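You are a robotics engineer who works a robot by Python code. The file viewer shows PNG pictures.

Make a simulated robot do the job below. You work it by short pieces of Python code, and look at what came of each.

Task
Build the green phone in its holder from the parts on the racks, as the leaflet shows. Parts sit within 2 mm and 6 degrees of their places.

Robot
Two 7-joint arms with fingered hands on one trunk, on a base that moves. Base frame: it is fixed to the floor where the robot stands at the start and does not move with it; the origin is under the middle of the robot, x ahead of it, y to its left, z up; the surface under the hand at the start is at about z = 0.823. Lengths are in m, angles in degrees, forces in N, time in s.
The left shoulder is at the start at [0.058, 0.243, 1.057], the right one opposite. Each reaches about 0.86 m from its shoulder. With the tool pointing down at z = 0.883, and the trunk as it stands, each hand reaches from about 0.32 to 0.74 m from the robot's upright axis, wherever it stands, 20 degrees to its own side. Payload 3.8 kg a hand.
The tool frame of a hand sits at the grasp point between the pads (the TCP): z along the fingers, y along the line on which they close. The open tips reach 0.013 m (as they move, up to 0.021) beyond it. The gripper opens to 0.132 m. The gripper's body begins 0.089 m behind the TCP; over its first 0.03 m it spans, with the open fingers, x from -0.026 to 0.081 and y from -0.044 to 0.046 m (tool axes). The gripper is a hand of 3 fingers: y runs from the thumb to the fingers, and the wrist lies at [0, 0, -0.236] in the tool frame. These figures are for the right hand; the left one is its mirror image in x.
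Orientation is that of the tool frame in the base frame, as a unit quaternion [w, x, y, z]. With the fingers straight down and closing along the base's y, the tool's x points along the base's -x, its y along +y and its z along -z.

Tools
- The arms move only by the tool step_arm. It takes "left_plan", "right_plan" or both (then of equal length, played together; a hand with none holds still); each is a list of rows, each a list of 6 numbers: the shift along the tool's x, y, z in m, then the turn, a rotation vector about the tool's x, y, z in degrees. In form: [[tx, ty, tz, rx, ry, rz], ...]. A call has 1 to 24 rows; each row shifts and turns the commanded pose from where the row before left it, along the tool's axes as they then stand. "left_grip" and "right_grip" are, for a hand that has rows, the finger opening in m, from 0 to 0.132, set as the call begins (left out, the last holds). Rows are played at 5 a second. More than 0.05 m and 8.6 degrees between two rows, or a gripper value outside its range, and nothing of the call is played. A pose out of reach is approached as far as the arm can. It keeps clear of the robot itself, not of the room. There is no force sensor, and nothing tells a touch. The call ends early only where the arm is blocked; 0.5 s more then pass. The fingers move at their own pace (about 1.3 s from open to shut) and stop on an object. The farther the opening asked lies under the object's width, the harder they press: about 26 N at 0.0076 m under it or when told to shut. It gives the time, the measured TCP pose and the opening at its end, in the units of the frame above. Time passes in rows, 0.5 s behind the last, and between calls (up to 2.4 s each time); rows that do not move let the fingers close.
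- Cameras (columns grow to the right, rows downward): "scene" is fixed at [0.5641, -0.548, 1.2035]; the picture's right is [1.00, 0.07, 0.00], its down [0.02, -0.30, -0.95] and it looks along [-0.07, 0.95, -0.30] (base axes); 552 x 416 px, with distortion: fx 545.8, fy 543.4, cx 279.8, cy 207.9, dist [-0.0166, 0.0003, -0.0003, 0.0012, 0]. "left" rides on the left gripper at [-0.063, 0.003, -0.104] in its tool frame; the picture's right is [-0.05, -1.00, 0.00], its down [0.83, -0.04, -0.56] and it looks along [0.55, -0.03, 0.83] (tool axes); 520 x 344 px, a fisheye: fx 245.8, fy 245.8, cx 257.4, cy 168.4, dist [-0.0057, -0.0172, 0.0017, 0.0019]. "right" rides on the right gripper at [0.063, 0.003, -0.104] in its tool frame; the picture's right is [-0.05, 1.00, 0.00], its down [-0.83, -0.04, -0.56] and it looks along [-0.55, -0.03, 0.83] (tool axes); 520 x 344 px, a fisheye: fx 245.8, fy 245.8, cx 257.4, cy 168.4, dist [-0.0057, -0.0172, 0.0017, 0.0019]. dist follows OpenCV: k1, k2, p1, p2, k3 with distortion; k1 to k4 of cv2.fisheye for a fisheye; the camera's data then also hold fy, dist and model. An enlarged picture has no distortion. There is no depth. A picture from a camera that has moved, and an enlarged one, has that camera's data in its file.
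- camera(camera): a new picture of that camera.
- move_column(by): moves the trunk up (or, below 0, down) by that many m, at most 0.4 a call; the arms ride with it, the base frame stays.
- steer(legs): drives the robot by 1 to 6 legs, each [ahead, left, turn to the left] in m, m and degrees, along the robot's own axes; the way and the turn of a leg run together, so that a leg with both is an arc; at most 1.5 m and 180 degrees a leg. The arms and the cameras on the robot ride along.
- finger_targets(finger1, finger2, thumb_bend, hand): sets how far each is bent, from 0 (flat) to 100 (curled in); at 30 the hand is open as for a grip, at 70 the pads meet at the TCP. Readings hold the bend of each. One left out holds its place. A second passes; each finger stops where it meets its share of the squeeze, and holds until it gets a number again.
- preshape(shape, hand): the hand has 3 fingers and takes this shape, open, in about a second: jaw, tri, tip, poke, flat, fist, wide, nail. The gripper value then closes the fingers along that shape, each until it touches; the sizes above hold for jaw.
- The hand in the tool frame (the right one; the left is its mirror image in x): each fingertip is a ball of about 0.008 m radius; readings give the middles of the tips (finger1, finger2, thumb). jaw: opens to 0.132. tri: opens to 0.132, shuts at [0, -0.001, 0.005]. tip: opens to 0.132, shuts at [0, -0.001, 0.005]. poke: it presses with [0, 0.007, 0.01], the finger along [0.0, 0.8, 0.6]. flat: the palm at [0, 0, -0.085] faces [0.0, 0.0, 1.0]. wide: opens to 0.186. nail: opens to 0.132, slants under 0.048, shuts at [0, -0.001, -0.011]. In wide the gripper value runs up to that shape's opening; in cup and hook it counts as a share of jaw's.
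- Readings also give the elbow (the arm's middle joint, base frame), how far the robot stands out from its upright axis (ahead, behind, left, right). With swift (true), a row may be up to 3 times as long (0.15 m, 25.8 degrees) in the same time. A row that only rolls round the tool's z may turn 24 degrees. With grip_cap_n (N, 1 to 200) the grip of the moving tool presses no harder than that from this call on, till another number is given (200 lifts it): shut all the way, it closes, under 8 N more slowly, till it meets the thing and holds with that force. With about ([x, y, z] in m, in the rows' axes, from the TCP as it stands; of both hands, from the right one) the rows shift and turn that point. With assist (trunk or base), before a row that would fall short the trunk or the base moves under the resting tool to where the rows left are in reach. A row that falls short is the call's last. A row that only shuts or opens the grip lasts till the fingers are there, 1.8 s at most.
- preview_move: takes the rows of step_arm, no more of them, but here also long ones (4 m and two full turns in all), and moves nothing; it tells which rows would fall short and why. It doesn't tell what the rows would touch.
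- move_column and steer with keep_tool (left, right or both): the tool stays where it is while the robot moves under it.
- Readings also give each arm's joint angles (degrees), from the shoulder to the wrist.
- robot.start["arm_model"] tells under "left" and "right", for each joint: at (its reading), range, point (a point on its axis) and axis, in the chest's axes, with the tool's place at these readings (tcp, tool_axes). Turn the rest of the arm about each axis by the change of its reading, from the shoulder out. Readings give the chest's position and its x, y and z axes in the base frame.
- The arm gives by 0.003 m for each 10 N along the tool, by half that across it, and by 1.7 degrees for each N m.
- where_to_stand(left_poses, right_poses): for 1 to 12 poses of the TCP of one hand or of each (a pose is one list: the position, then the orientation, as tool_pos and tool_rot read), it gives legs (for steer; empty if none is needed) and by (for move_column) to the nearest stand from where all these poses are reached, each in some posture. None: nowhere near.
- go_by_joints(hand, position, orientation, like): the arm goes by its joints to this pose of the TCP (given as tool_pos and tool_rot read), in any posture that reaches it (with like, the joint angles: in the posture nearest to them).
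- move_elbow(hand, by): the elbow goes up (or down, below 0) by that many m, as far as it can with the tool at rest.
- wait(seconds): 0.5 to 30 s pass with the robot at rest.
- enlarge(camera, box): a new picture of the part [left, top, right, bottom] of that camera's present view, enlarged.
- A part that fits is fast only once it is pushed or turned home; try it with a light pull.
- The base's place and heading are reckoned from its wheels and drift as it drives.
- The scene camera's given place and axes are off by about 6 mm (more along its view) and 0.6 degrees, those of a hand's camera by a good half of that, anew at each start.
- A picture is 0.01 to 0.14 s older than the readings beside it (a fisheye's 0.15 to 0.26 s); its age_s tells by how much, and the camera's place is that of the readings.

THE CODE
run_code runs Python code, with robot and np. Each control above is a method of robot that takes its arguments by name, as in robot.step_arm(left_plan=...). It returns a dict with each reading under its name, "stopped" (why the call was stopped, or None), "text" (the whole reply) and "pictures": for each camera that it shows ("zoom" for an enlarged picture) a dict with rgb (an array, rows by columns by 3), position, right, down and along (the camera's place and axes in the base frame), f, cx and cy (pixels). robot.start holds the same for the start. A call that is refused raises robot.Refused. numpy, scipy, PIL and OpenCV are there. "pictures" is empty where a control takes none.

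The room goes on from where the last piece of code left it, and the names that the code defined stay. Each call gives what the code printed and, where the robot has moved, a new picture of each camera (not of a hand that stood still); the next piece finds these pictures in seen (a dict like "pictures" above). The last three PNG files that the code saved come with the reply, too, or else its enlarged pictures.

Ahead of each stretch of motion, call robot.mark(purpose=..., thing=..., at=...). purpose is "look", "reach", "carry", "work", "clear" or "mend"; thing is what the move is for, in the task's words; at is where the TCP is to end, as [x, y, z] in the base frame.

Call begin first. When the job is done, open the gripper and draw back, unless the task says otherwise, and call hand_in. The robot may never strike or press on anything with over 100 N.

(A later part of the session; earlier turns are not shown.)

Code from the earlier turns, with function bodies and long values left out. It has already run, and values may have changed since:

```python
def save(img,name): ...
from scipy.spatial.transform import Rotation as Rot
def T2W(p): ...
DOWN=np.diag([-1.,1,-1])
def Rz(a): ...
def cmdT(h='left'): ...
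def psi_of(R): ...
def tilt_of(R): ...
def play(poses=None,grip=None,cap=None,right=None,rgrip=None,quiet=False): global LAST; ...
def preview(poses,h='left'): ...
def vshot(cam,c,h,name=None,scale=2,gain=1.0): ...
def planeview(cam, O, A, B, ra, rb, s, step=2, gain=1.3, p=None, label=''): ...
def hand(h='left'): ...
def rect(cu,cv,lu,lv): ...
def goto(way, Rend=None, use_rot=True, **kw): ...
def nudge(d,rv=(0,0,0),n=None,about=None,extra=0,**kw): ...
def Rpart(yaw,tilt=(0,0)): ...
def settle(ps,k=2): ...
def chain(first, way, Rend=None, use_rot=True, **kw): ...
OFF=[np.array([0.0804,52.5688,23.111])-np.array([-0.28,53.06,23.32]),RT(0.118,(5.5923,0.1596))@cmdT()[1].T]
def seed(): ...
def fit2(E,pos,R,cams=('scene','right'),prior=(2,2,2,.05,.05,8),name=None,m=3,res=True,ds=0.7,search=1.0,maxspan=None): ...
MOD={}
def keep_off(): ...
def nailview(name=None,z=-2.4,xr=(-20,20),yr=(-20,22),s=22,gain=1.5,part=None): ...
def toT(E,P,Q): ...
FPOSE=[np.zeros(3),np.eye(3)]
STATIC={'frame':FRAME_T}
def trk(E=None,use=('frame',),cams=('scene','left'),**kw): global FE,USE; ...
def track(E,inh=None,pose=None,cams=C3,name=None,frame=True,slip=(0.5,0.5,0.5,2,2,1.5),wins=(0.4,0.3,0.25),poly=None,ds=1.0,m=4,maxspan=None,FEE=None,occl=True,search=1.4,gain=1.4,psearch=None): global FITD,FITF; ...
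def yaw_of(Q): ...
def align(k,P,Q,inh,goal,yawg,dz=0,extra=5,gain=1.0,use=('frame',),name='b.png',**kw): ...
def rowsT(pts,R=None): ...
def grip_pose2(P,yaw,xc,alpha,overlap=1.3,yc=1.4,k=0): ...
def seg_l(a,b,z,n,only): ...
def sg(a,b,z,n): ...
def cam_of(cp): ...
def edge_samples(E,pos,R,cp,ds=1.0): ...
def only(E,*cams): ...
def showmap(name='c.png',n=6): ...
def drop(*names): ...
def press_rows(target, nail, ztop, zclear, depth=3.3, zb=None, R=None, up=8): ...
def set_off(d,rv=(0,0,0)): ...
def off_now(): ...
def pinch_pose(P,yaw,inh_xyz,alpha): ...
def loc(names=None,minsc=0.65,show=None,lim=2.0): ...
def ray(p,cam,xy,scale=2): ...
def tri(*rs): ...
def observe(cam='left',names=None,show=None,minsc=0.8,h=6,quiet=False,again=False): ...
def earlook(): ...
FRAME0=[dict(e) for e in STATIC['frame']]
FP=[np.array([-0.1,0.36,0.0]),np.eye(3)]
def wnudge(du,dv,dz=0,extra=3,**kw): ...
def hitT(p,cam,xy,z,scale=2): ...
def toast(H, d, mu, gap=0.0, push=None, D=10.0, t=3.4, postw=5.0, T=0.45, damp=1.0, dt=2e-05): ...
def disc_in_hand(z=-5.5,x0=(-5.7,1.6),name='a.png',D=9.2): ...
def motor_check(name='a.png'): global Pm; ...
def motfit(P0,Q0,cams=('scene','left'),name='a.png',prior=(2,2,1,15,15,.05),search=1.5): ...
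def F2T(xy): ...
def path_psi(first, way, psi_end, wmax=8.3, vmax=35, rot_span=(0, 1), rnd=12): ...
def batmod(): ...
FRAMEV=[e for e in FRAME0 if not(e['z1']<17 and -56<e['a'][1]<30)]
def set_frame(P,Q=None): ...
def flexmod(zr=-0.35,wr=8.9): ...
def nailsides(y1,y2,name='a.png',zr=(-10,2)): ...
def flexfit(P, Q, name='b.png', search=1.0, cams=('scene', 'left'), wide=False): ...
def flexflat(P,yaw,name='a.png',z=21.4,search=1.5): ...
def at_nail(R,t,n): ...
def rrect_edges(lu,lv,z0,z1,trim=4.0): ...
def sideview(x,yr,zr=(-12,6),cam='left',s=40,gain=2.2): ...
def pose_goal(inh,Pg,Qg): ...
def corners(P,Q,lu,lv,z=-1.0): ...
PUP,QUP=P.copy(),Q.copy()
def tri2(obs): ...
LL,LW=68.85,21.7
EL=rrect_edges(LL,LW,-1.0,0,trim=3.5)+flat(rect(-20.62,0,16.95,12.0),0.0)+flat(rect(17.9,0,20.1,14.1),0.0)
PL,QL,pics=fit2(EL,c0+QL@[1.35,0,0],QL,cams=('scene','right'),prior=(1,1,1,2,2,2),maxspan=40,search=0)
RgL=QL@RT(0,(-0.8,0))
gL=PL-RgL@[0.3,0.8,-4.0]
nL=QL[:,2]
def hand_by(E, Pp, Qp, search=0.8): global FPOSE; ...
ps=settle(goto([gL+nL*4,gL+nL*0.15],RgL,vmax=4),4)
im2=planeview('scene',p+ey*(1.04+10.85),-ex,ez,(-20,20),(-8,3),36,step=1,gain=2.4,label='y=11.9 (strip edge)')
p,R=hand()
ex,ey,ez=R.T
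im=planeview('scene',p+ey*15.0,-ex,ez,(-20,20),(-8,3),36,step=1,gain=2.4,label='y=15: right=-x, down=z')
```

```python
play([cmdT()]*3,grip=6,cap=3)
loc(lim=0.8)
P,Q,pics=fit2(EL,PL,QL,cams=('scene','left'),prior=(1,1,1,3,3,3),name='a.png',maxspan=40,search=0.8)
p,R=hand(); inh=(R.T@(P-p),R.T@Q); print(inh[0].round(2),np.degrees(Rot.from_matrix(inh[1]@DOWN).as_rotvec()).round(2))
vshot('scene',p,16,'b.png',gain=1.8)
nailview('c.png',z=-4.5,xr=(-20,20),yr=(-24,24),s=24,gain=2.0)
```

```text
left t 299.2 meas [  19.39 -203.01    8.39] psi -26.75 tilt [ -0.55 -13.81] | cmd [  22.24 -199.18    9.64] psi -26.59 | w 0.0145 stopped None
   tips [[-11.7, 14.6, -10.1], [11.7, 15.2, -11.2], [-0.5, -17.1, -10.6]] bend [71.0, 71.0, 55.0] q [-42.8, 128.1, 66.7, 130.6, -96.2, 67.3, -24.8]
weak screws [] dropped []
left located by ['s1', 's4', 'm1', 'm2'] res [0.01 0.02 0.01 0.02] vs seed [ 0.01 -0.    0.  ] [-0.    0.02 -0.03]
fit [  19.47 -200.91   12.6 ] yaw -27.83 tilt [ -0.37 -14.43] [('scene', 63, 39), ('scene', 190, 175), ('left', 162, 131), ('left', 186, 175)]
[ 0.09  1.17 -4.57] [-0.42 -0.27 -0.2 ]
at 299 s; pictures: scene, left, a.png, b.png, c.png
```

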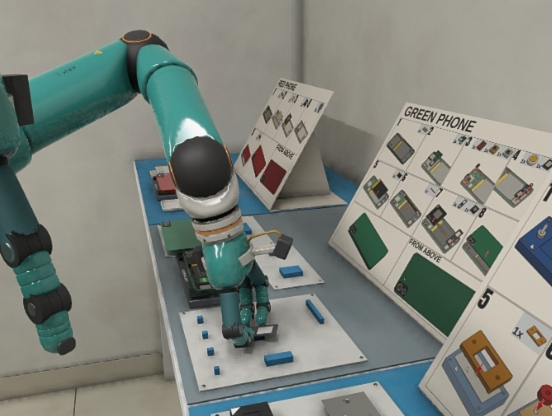

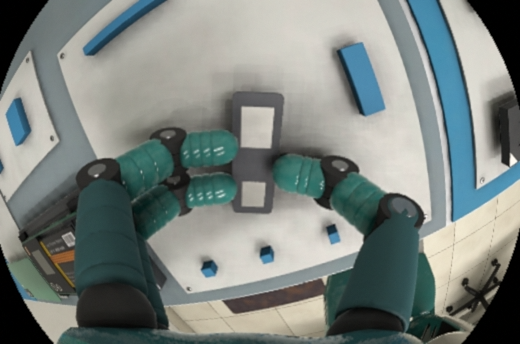

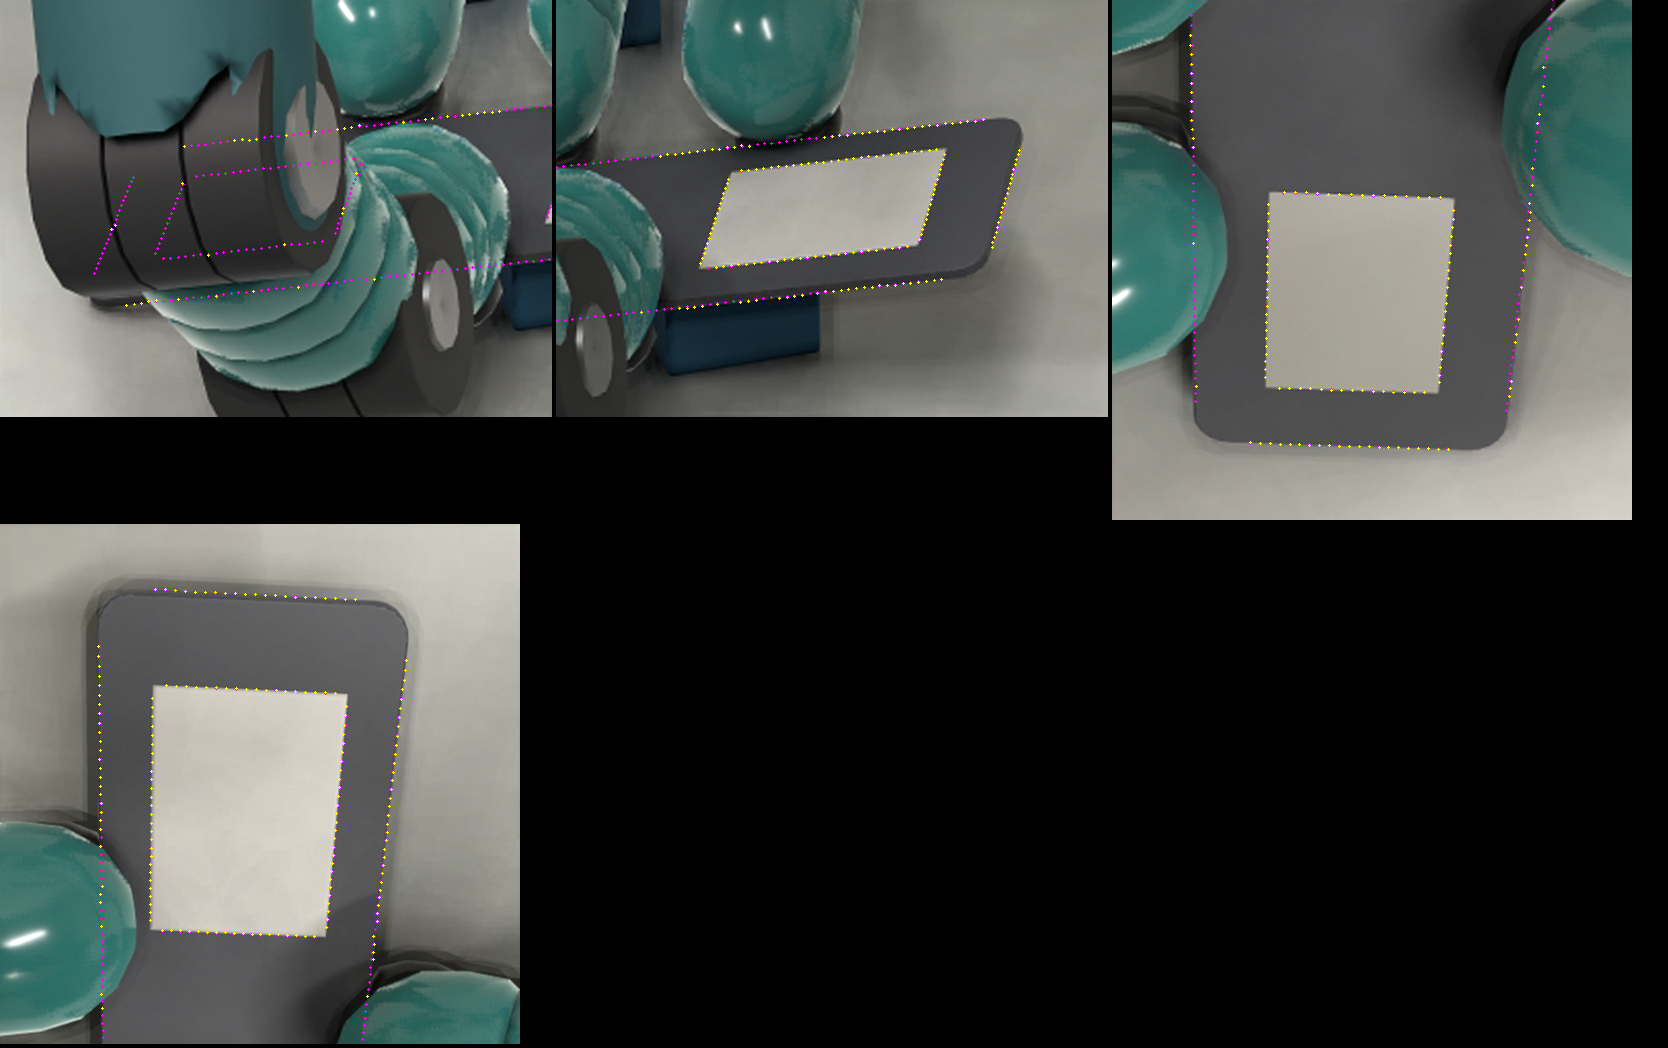

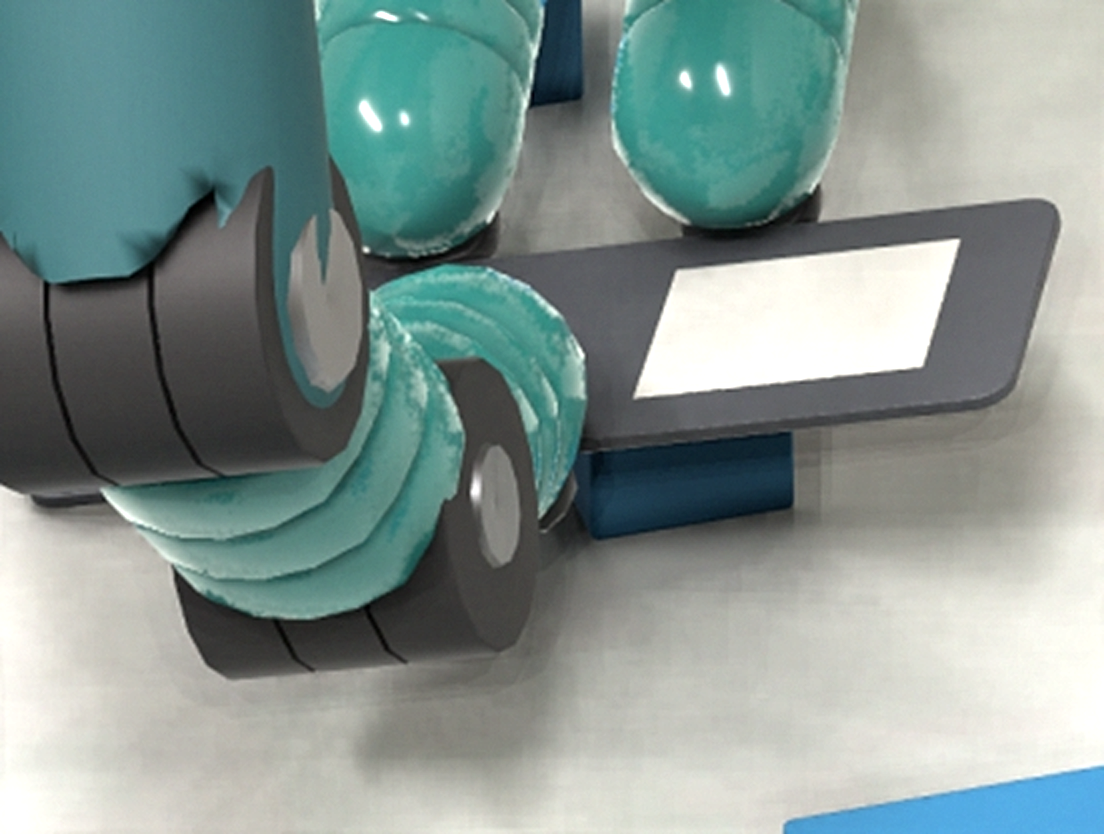

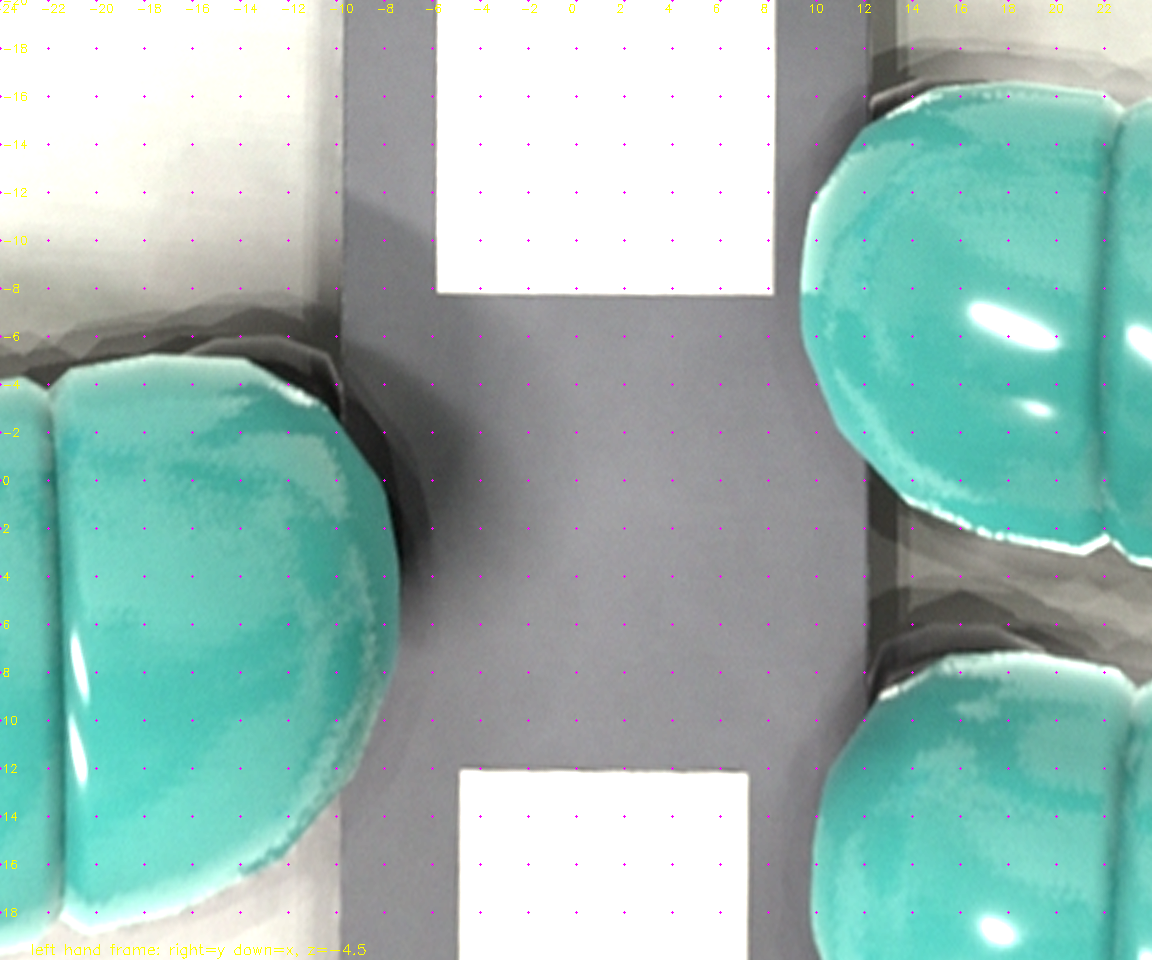

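```python
inh0=(inh[0].copy(),inh[1].copy())
Qg=Rpart(yaw_of(FP[1]),(-2.5,-3.0)); Pg=FP[0]+FP[1]@[0.1,-67.45,25.35]
print(corners(Pg,Qg,LL,LW))
g,Rg=pose_goal(inh,Pg,Qg); print(g,psi_of(Rg),tilt_of(Rg))
robot.mark(purpose='carry',thing='lower inner cover',at=T2W(g).tolist())
c,Rc=cmdT(); ps=[(c+[0,0,4],Rc),(c+[0,0,12],Rc)]
set_off((0.0,-2.4,-2.0),(0,-0.1,-0.2))
ps=chain(ps,[[18,-195,36],[g[0]+2,g[1]-25,38],[g[0],g[1],36],[g[0],g[1],g[2]+6]],Rg,vmax=20,rot_span=(0.05,0.8))
ps=settle(ps,4); print(len(ps)); preview(ps); play(ps)
Pf,Qf,_,_=track([e for e in FRAME0 if e['z1']>22],pose=(FP[0].copy(),FP[1].copy()),cams=['scene'],frame=False,maxspan=45,slip=(1,1,.01,.01,.01,.5),search=0)
set_frame(Pf,Qf)
FRAMEV_ALL=FRAMEV
print(len(FRAMEV),len(FRAME0))
seed()
P,Q,inh,_=trk(MOD['low'],inh=inh0,use=['frame'],slip=(.2,.2,.3,1.5,1.5,.7),search=2.0,psearch=0,maxspan=40,name='a.png',poly=rect(0,0,LL+1,LW+1),wins=(0.5,0.4,0.3,0.25))
print(corners(P,Q,LL,LW)); showmap('c.png')
```

```text
{'-u-v': array([-34.24, -78.37,  23.03]), '-u+v': array([-34.21, -56.69,  22.08]), '+u-v': array([ 34.52, -78.29,  26.62]), '+u+v': array([ 34.54, -56.61,  25.67])}
[  0.4181 -68.5877  20.854 ] -0.10537379829219444 [-2.9217 -2.7309]
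16
left t 302.5 meas [ -4.09 -69.61  28.99] psi 0.11 tilt [-2.9 -2.5] | cmd [  0.42 -66.19  28.85] psi 0.10 | w 0.0145 stopped None
   tips [[-11.7, 14.6, -10.1], [11.7, 15.2, -11.2], [-0.5, -17.1, -10.6]] bend [71.0, 71.0, 55.0] q [-43.8, 100.8, 68.8, 128.2, -81.8, 76.1, -29.9]
PART [-0.24  0.27 -0.  ] yaw 0.22 tilt [-0.01 -0.  ] [('scene', 55, 55), ('scene', 42, 42), ('scene', 42, 42), ('scene', 45, 45), ('scene', 30, 28), ('scene', 36, 5), ('scene', 24, 0)] slip [-0.04  0.   -0.   -0.01 -0.    0.04] in hand [ 1.06 70.06 23.99]
HAND [ -0.11 -68.51  27.48] psi 0.16 [-2.85 -2.69] -cmd [-0.53 -2.32 -1.38] vs seed [-0.53  0.08  0.62] map 0 0 ['s1', 'm4', 'h1']
29 33

PART [ -0.42 -67.24  31.76] yaw 0.52 tilt [-1.98 -2.99] [('scene', 109, 98), ('scene', 68, 68), ('left', 93, 82), ('left', 110, 91)] slip [ 0.09  0.05 -0.04  0.24 -0.18  0.06] in hand [ 0.01  1.22 -4.53]
HAND [ -0.21 -68.67  27.3 ] psi 0.14 [-2.64 -2.53] -cmd [-0.63 -2.48 -1.55] vs seed [-0.63 -0.08  0.45] map 266 219 ['s1', 'm4', 'h1']
{'-u-v': array([-34.73, -78.56,  29.36]), '-u+v': array([-34.8 , -56.88,  28.61]), '+u-v': array([ 34.03, -78.2 ,  32.93]), '+u+v': array([ 33.95, -56.51,  32.17])}
[-36. -51.  23.] 7 med 0.08 mad 0.08
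[-29.  68.  22.] 60 med -0.02 mad 0.06
[ 34. -59.  22.] 58 med -0.01 mad 0.03
[ 35. -21.  23.] 40 med 0.03 mad 0.03
[34. 21. 23.] 41 med 0.03 mad 0.03
[26. 68. 23.] 60 med 0.04 mad 0.04
at 303 s; pictures: scene, left, a.png, c.png
```

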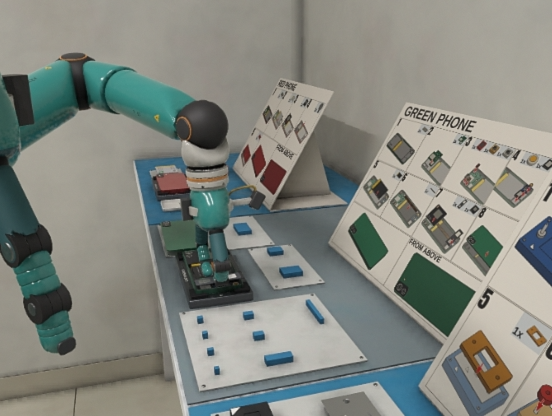

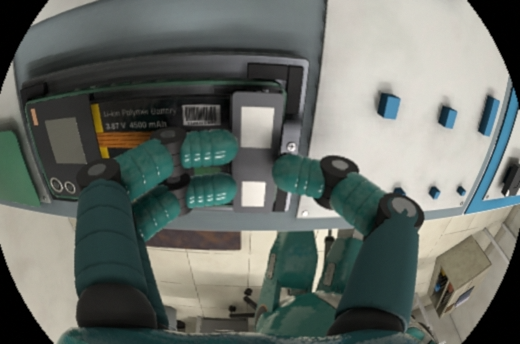

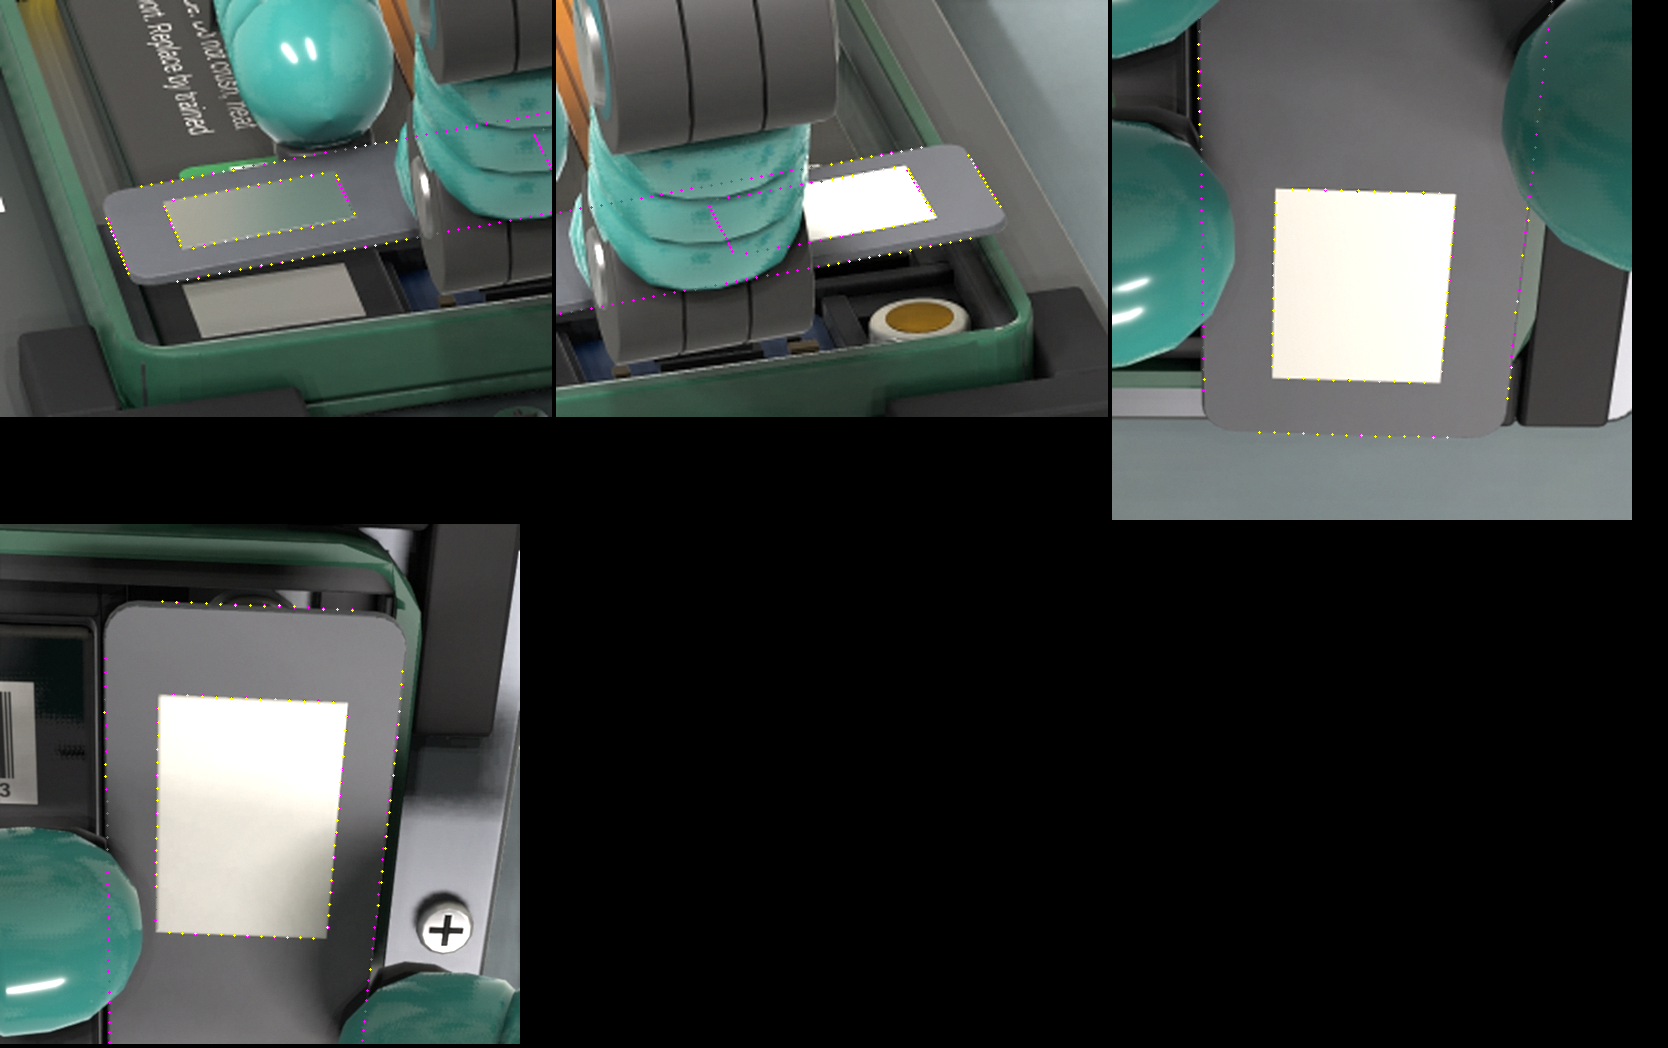

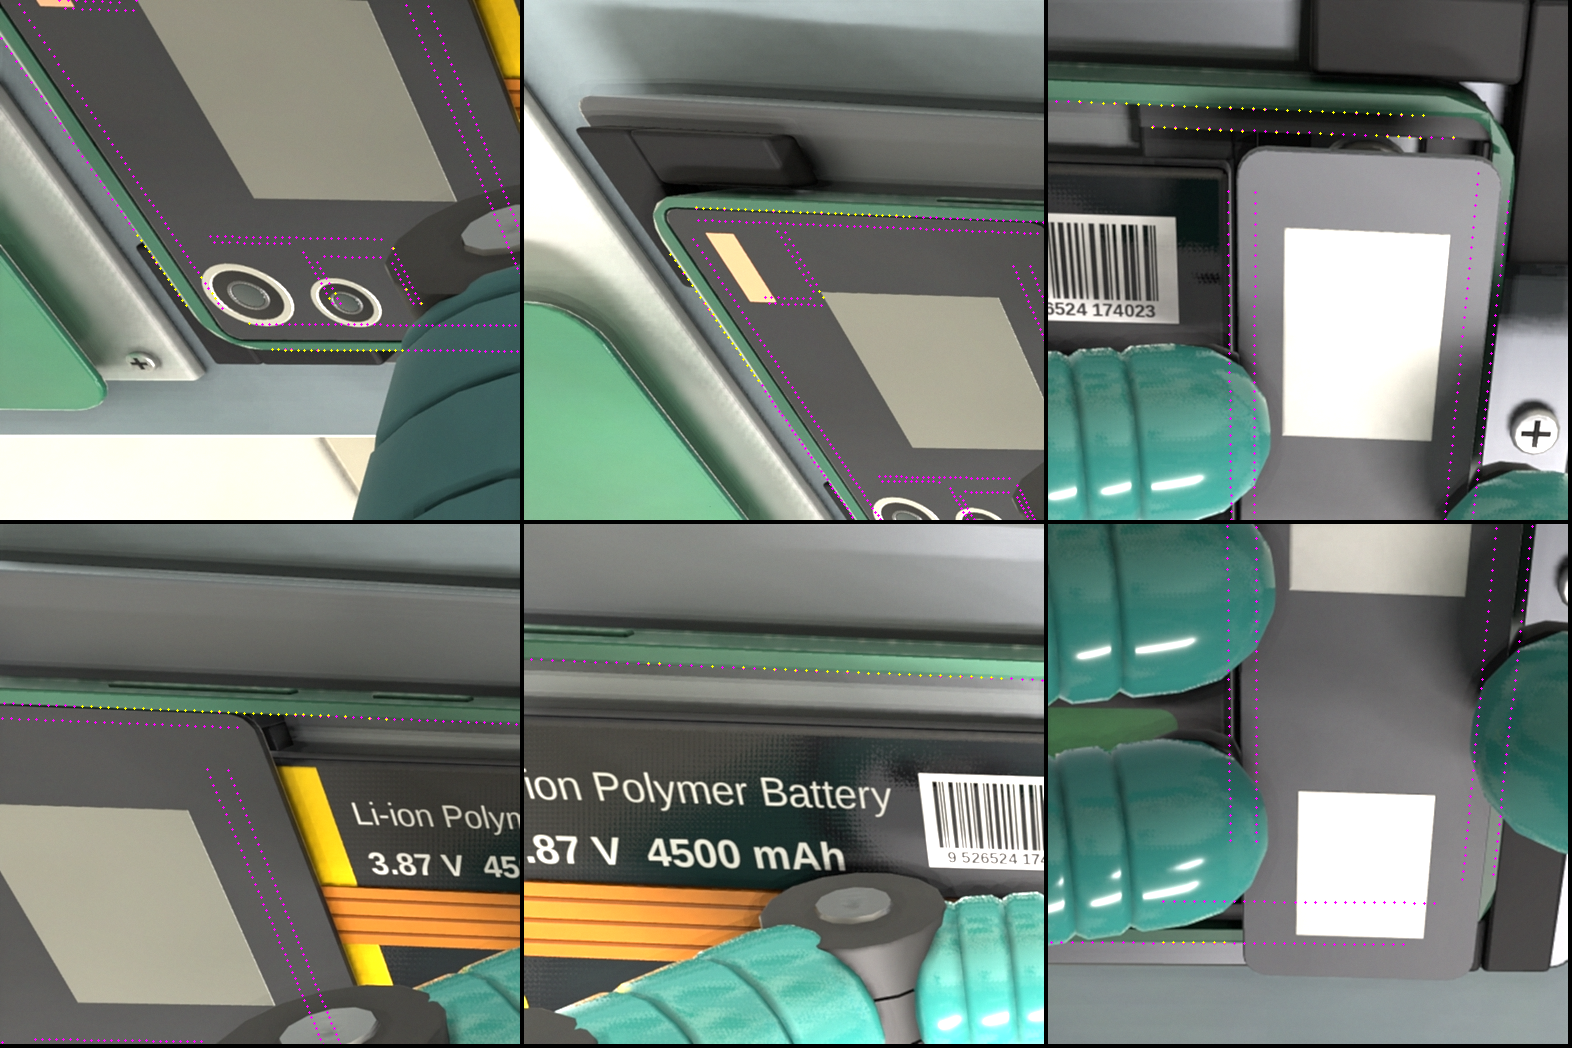

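```python
keep_off()
c,Rc=cmdT(); R2=Rot.from_rotvec(np.radians([-0.4,0,-0.3])).as_matrix()@Rc
ps=[(c+d,R2) for d in ([0.5,0.1,-1.5],[0.55,0.1,-3.3],[0.55,0.1,-5.0],[0.55,0.1,-6.2])]
play(settle(ps,4))
loc(lim=0.8)
P,Q,inh,_=trk(MOD['low'],inh=inh,use=['frame'],slip=(.2,.2,.3,1.5,1.5,.7),search=1.0,psearch=0,maxspan=40,name='a.png',poly=rect(0,0,LL+1,LW+1),wins=(0.5,0.4,0.3,0.25))
print(corners(P,Q,LL,LW))
```

```text
left t 304.2 meas [ -1.86 -69.92  20.69] psi -0.36 tilt [-3.34 -2.29] | cmd [  0.97 -66.09  22.65] psi -0.20 | w 0.0145 stopped None
   tips [[-11.7, 14.6, -10.1], [11.7, 15.2, -11.2], [-0.5, -17.1, -10.6]] bend [71.0, 71.0, 55.0] q [-44.2, 100.9, 67.7, 127.9, -82.2, 74.5, -30.9]
weak screws [] dropped []
left located by ['s1'] res [0.] vs seed [-0.02  0.02 -0.  ] [-0.24 -0.24  0.1 ]
  vote hand [0.8  0.32 0.8 ] 0.14
PART [  0.87 -66.65  25.79] yaw 0.17 tilt [-1.75 -2.62] [('scene', 30, 28), ('scene', 19, 17), ('left', 93, 75), ('left', 102, 83)] slip [-0.05 -0.03 -0.05  0.48  0.28  0.05] in hand [ 0.06  1.19 -4.48]
HAND [  1.11 -68.06  21.38] psi -0.24 [-2.89 -2.44] -cmd [ 0.14 -1.98 -1.27] vs seed [0.61 0.23 0.52] map 272 158 ['s1']
{'-u-v': array([-33.51, -77.77,  23.55]), '-u+v': array([-33.47, -56.08,  22.89]), '+u-v': array([ 35.27, -77.82,  26.69]), '+u+v': array([ 35.31, -56.13,  26.03])}
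at 304 s; pictures: scene, left, a.png
```

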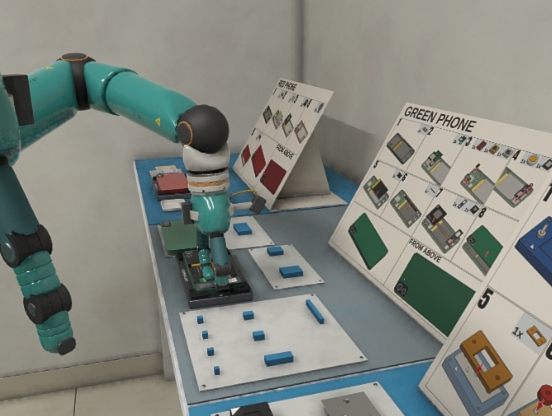

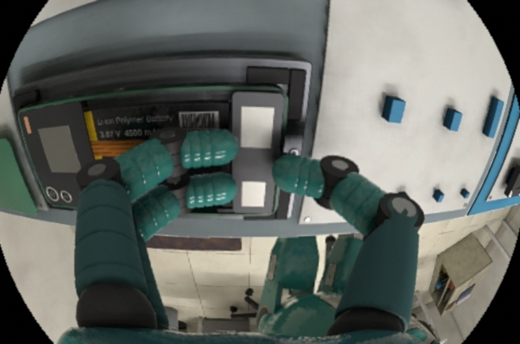

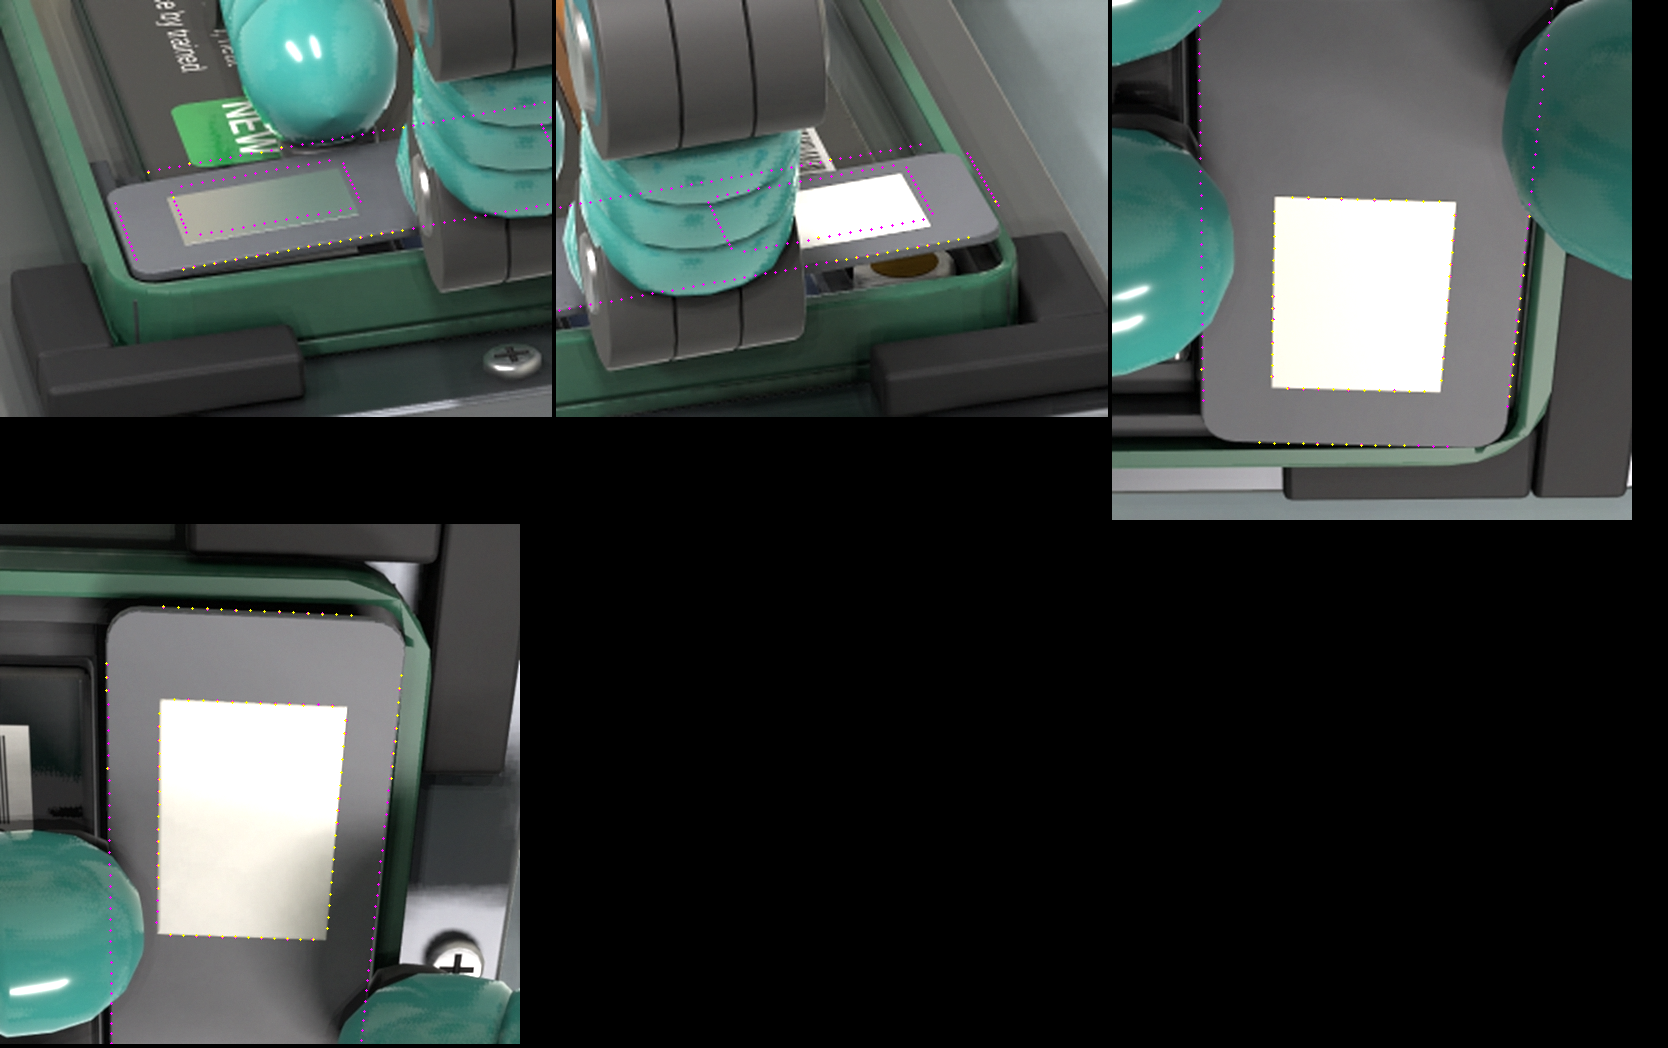

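```python
FRAMEV=[e for e in FRAMEV_ALL if e['z1']>22 or (max(e['a'][1],e['b'][1])<-40 and e['z1']>21 and abs(e['n'][0])>0.5)]
set_frame(Pf,Qf)
# the seated upper cover, from the fixed camera only
Pu,Qu,_,_=track(MOD['up'][3:],pose=(PUP.copy(),Rz(yaw_of(QUP))),cams=['scene'],frame=False,maxspan=45,slip=(.5,.2,.05,.01,.01,.3),search=0)
STATIC['up']=toT(MOD['up'][4:],Pu,Rz(yaw_of(Qu)))
best=None
for dz in (0,-0.6):
    set_off((-0.4,-2.4,-1.6+dz),off_now()[1]); seed()
    P,Q,inh_,_=trk(MOD['low'],inh=inh0,use=['frame','up'],slip=(.15,.15,.2,1.5,1.5,.7),search=1.0,psearch=0,maxspan=40,name='a.png',poly=rect(0,0,LL+1,LW+1),wins=(0.6,0.4,0.3,0.25))
    print(corners(P,Q,LL,LW))
showmap('c.png')
```

```text
PART [-0.68 49.93 22.88] yaw 0.32 tilt [ 0. -0.] [('scene', 13, 13)] slip [ 0.01 -0.25 -0.04  0.   -0.    0.14] in hand [  1.15 117.95  -8.33]
HAND [  0.5  -68.3   20.86] psi -0.16 [-3.04 -2.53] -cmd [-0.47 -2.21 -1.8 ] vs seed [ 0.  0. -0.] map 0 0 ['s1']
  vote hand [0.68 0.32 0.68] 0.18
PART [  0.87 -66.66  25.8 ] yaw 0.15 tilt [-1.75 -2.64] [('scene', 31, 29), ('scene', 17, 15), ('left', 93, 82), ('left', 101, 85)] slip [ 0.04  0.04 -0.14  0.72  0.11  0.1 ] in hand [ 0.06  1.22 -4.43]
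HAND [  1.12 -68.1   21.44] psi -0.26 [-2.9  -2.47] -cmd [ 0.15 -2.02 -1.21] vs seed [0.55 0.38 0.39] map 293 179 ['s1']
{'-u-v': array([-33.51, -77.77,  23.55]), '-u+v': array([-33.45, -56.08,  22.89]), '+u-v': array([ 35.27, -77.85,  26.71]), '+u+v': array([ 35.32, -56.16,  26.05])}
  vote hand [-0.16 -0.16 -0.28] 0.19
PART [  0.42 -66.88  24.92] yaw 0.15 tilt [-2.43 -2.58] [('scene', 101, 93), ('scene', 68, 67), ('left', 92, 88), ('left', 104, 91)] slip [ 0.09  0.04 -0.04  0.32 -0.01  0.11] in hand [ 0.    1.22 -4.53]
HAND [  0.6  -68.35  20.47] psi -0.28 [-3.18 -2.3 ] -cmd [-0.37 -2.26 -2.18] vs seed [0.03 0.14 0.02] map 512 435 ['s1']
{'-u-v': array([-33.97, -77.99,  22.84]), '-u+v': array([-33.91, -56.31,  21.92]), '+u-v': array([ 34.81, -78.07,  25.93]), '+u+v': array([ 34.87, -56.39,  25.01])}
[-34. -60.  23.] 40 med 0.06 mad 0.08
[-5. 36. 23.] 10 med -0.03 mad 0.03
[-20.  65.  23.] 73 med 0.03 mad 0.07
[ 25. -66.  23.] 43 med -0.04 mad 0.07
[ 35. -21.  23.] 42 med 0.04 mad 0.04
[26. 27. 23.] 67 med -0.05 mad 0.05
[21. 65. 23.] 112 med -0.06 mad 0.09
[10. 53. 23.] 125 med -0.04 mad 0.04
at 304 s; pictures: a.png, c.png
```

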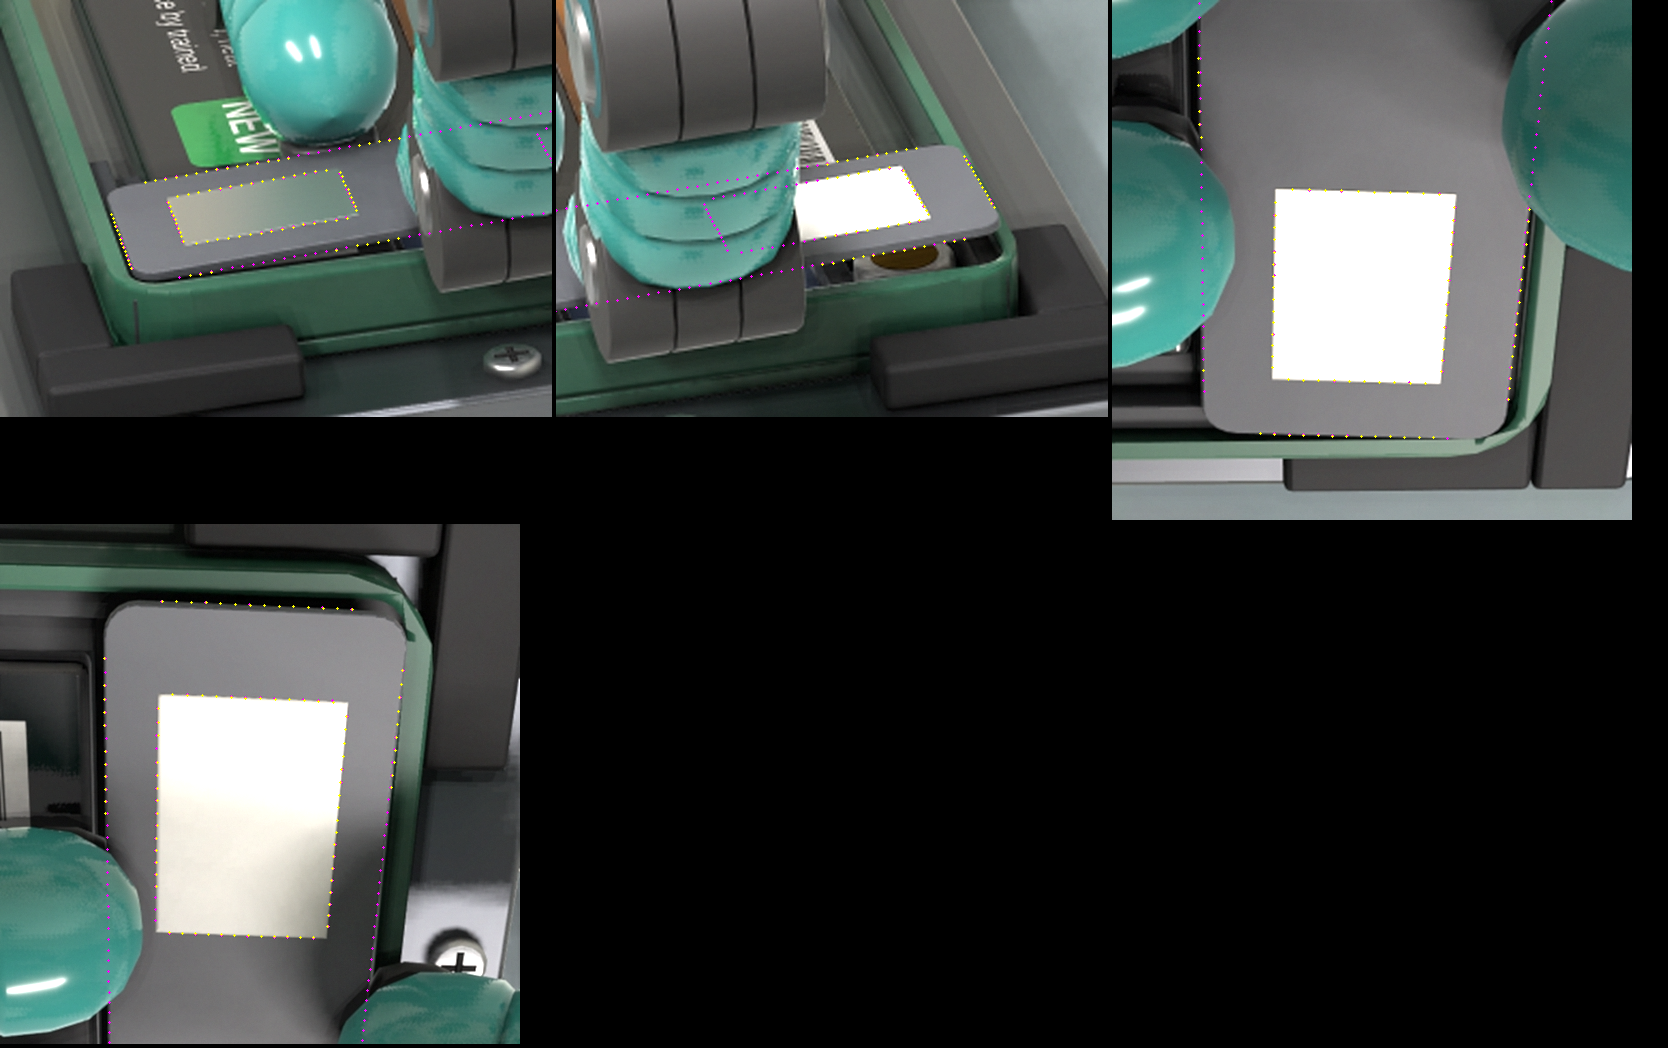

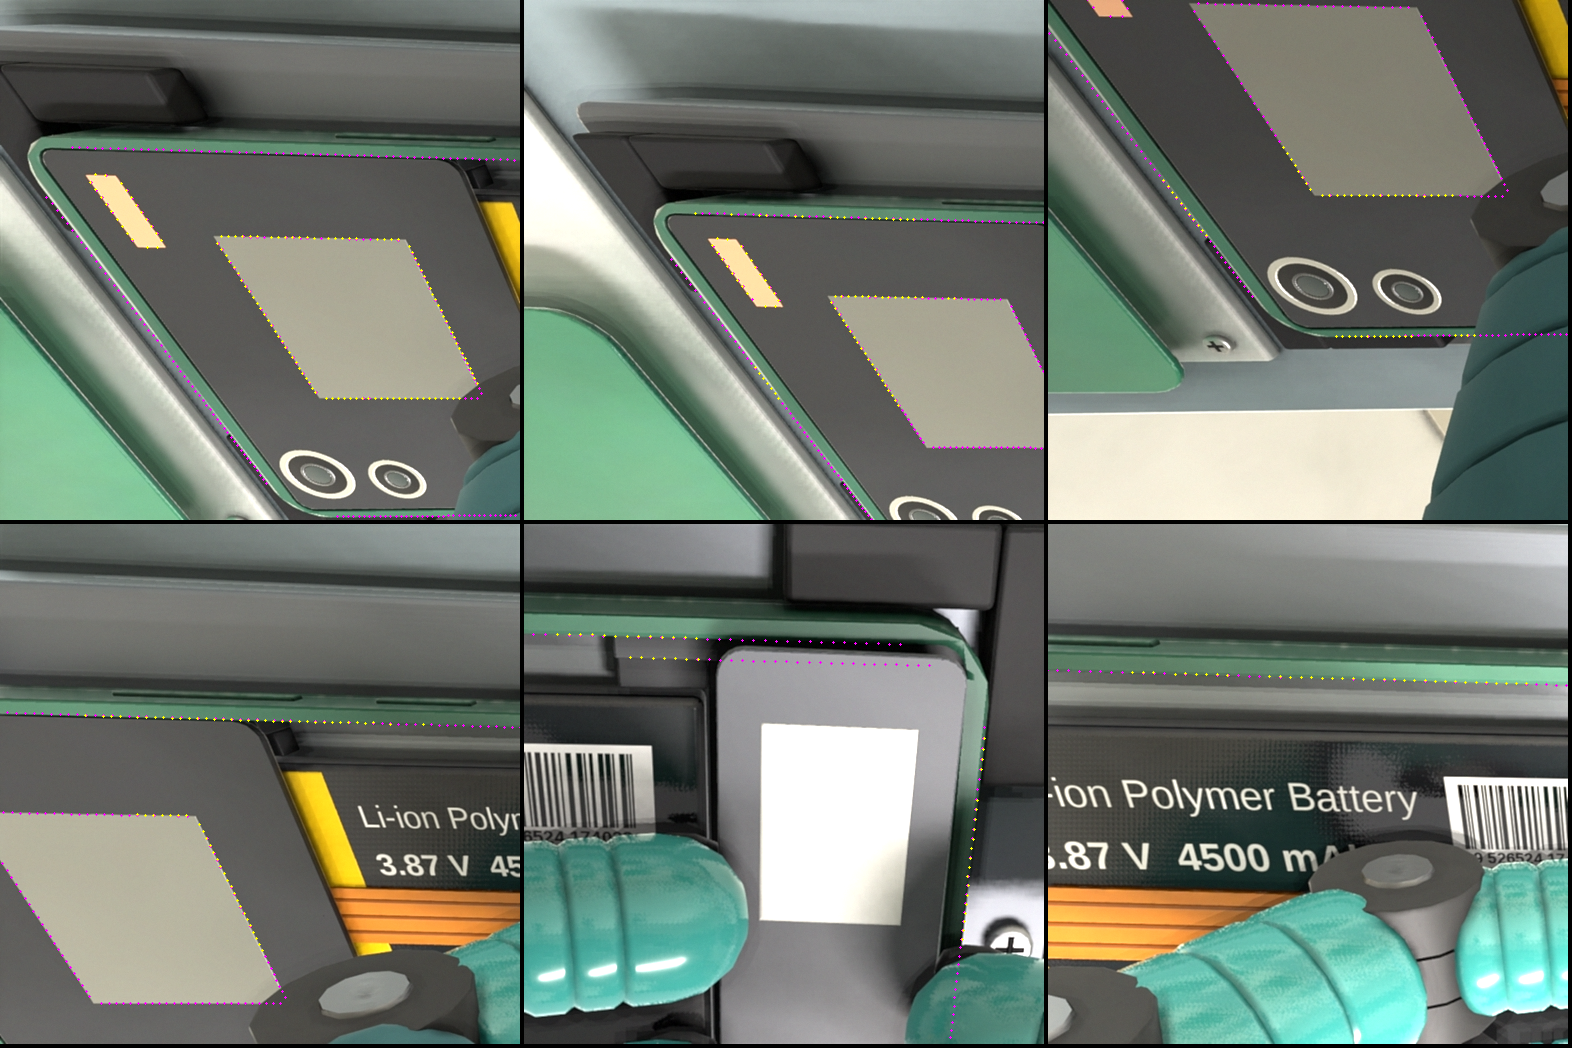

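```python
keep_off(); inh=inh_; o0=OFF[0].copy()
nudge([-0.8,-0.45,0.0],n=1,extra=3)
set_off(o0+[0.2,0.1,0],off_now()[1]); seed()
P,Q,inh,_=trk(MOD['low'],inh=inh,use=['frame','up'],slip=(.15,.15,.2,1.5,1.5,.7),search=0.6,psearch=0,maxspan=40,name='a.png',poly=rect(0,0,LL+1,LW+1),wins=(0.6,0.4,0.3,0.25))
print(corners(P,Q,LL,LW))
```

```text
left t 305.1 meas [ -2.82 -71.05  20.79] psi -0.36 tilt [-3.34 -2.29] | cmd [  0.17 -66.54  22.65] psi -0.20 | w 0.0145 stopped None
   tips [[-11.7, 14.6, -10.1], [11.7, 15.2, -11.2], [-0.5, -17.1, -10.6]] bend [71.0, 71.0, 55.0] q [-44.2, 100.9, 67.7, 128.2, -82.3, 74.6, -30.7]
  vote hand [0.12 0.12 0.24] 0.45
PART [ -0.54 -67.53  24.97] yaw 0.21 tilt [-2.46 -2.58] [('scene', 99, 92), ('scene', 68, 68), ('left', 90, 82), ('left', 110, 81)] slip [-0.11 -0.03 -0.19  0.01  0.07  0.05] in hand [ 0.12  1.19 -4.34]
HAND [ -0.25 -68.96  20.71] psi -0.28 [-3.22 -2.37] -cmd [-0.42 -2.43 -1.94] vs seed [-0.25 -0.27  0.24] map 491 365 ['s1', 'h1']
{'-u-v': array([-34.93, -78.67,  22.9 ]), '-u+v': array([-34.88, -56.99,  21.96]), '+u-v': array([ 33.85, -78.68,  25.99]), '+u+v': array([ 33.9 , -57.  ,  25.05])}
at 305 s; pictures: scene, a.png
```

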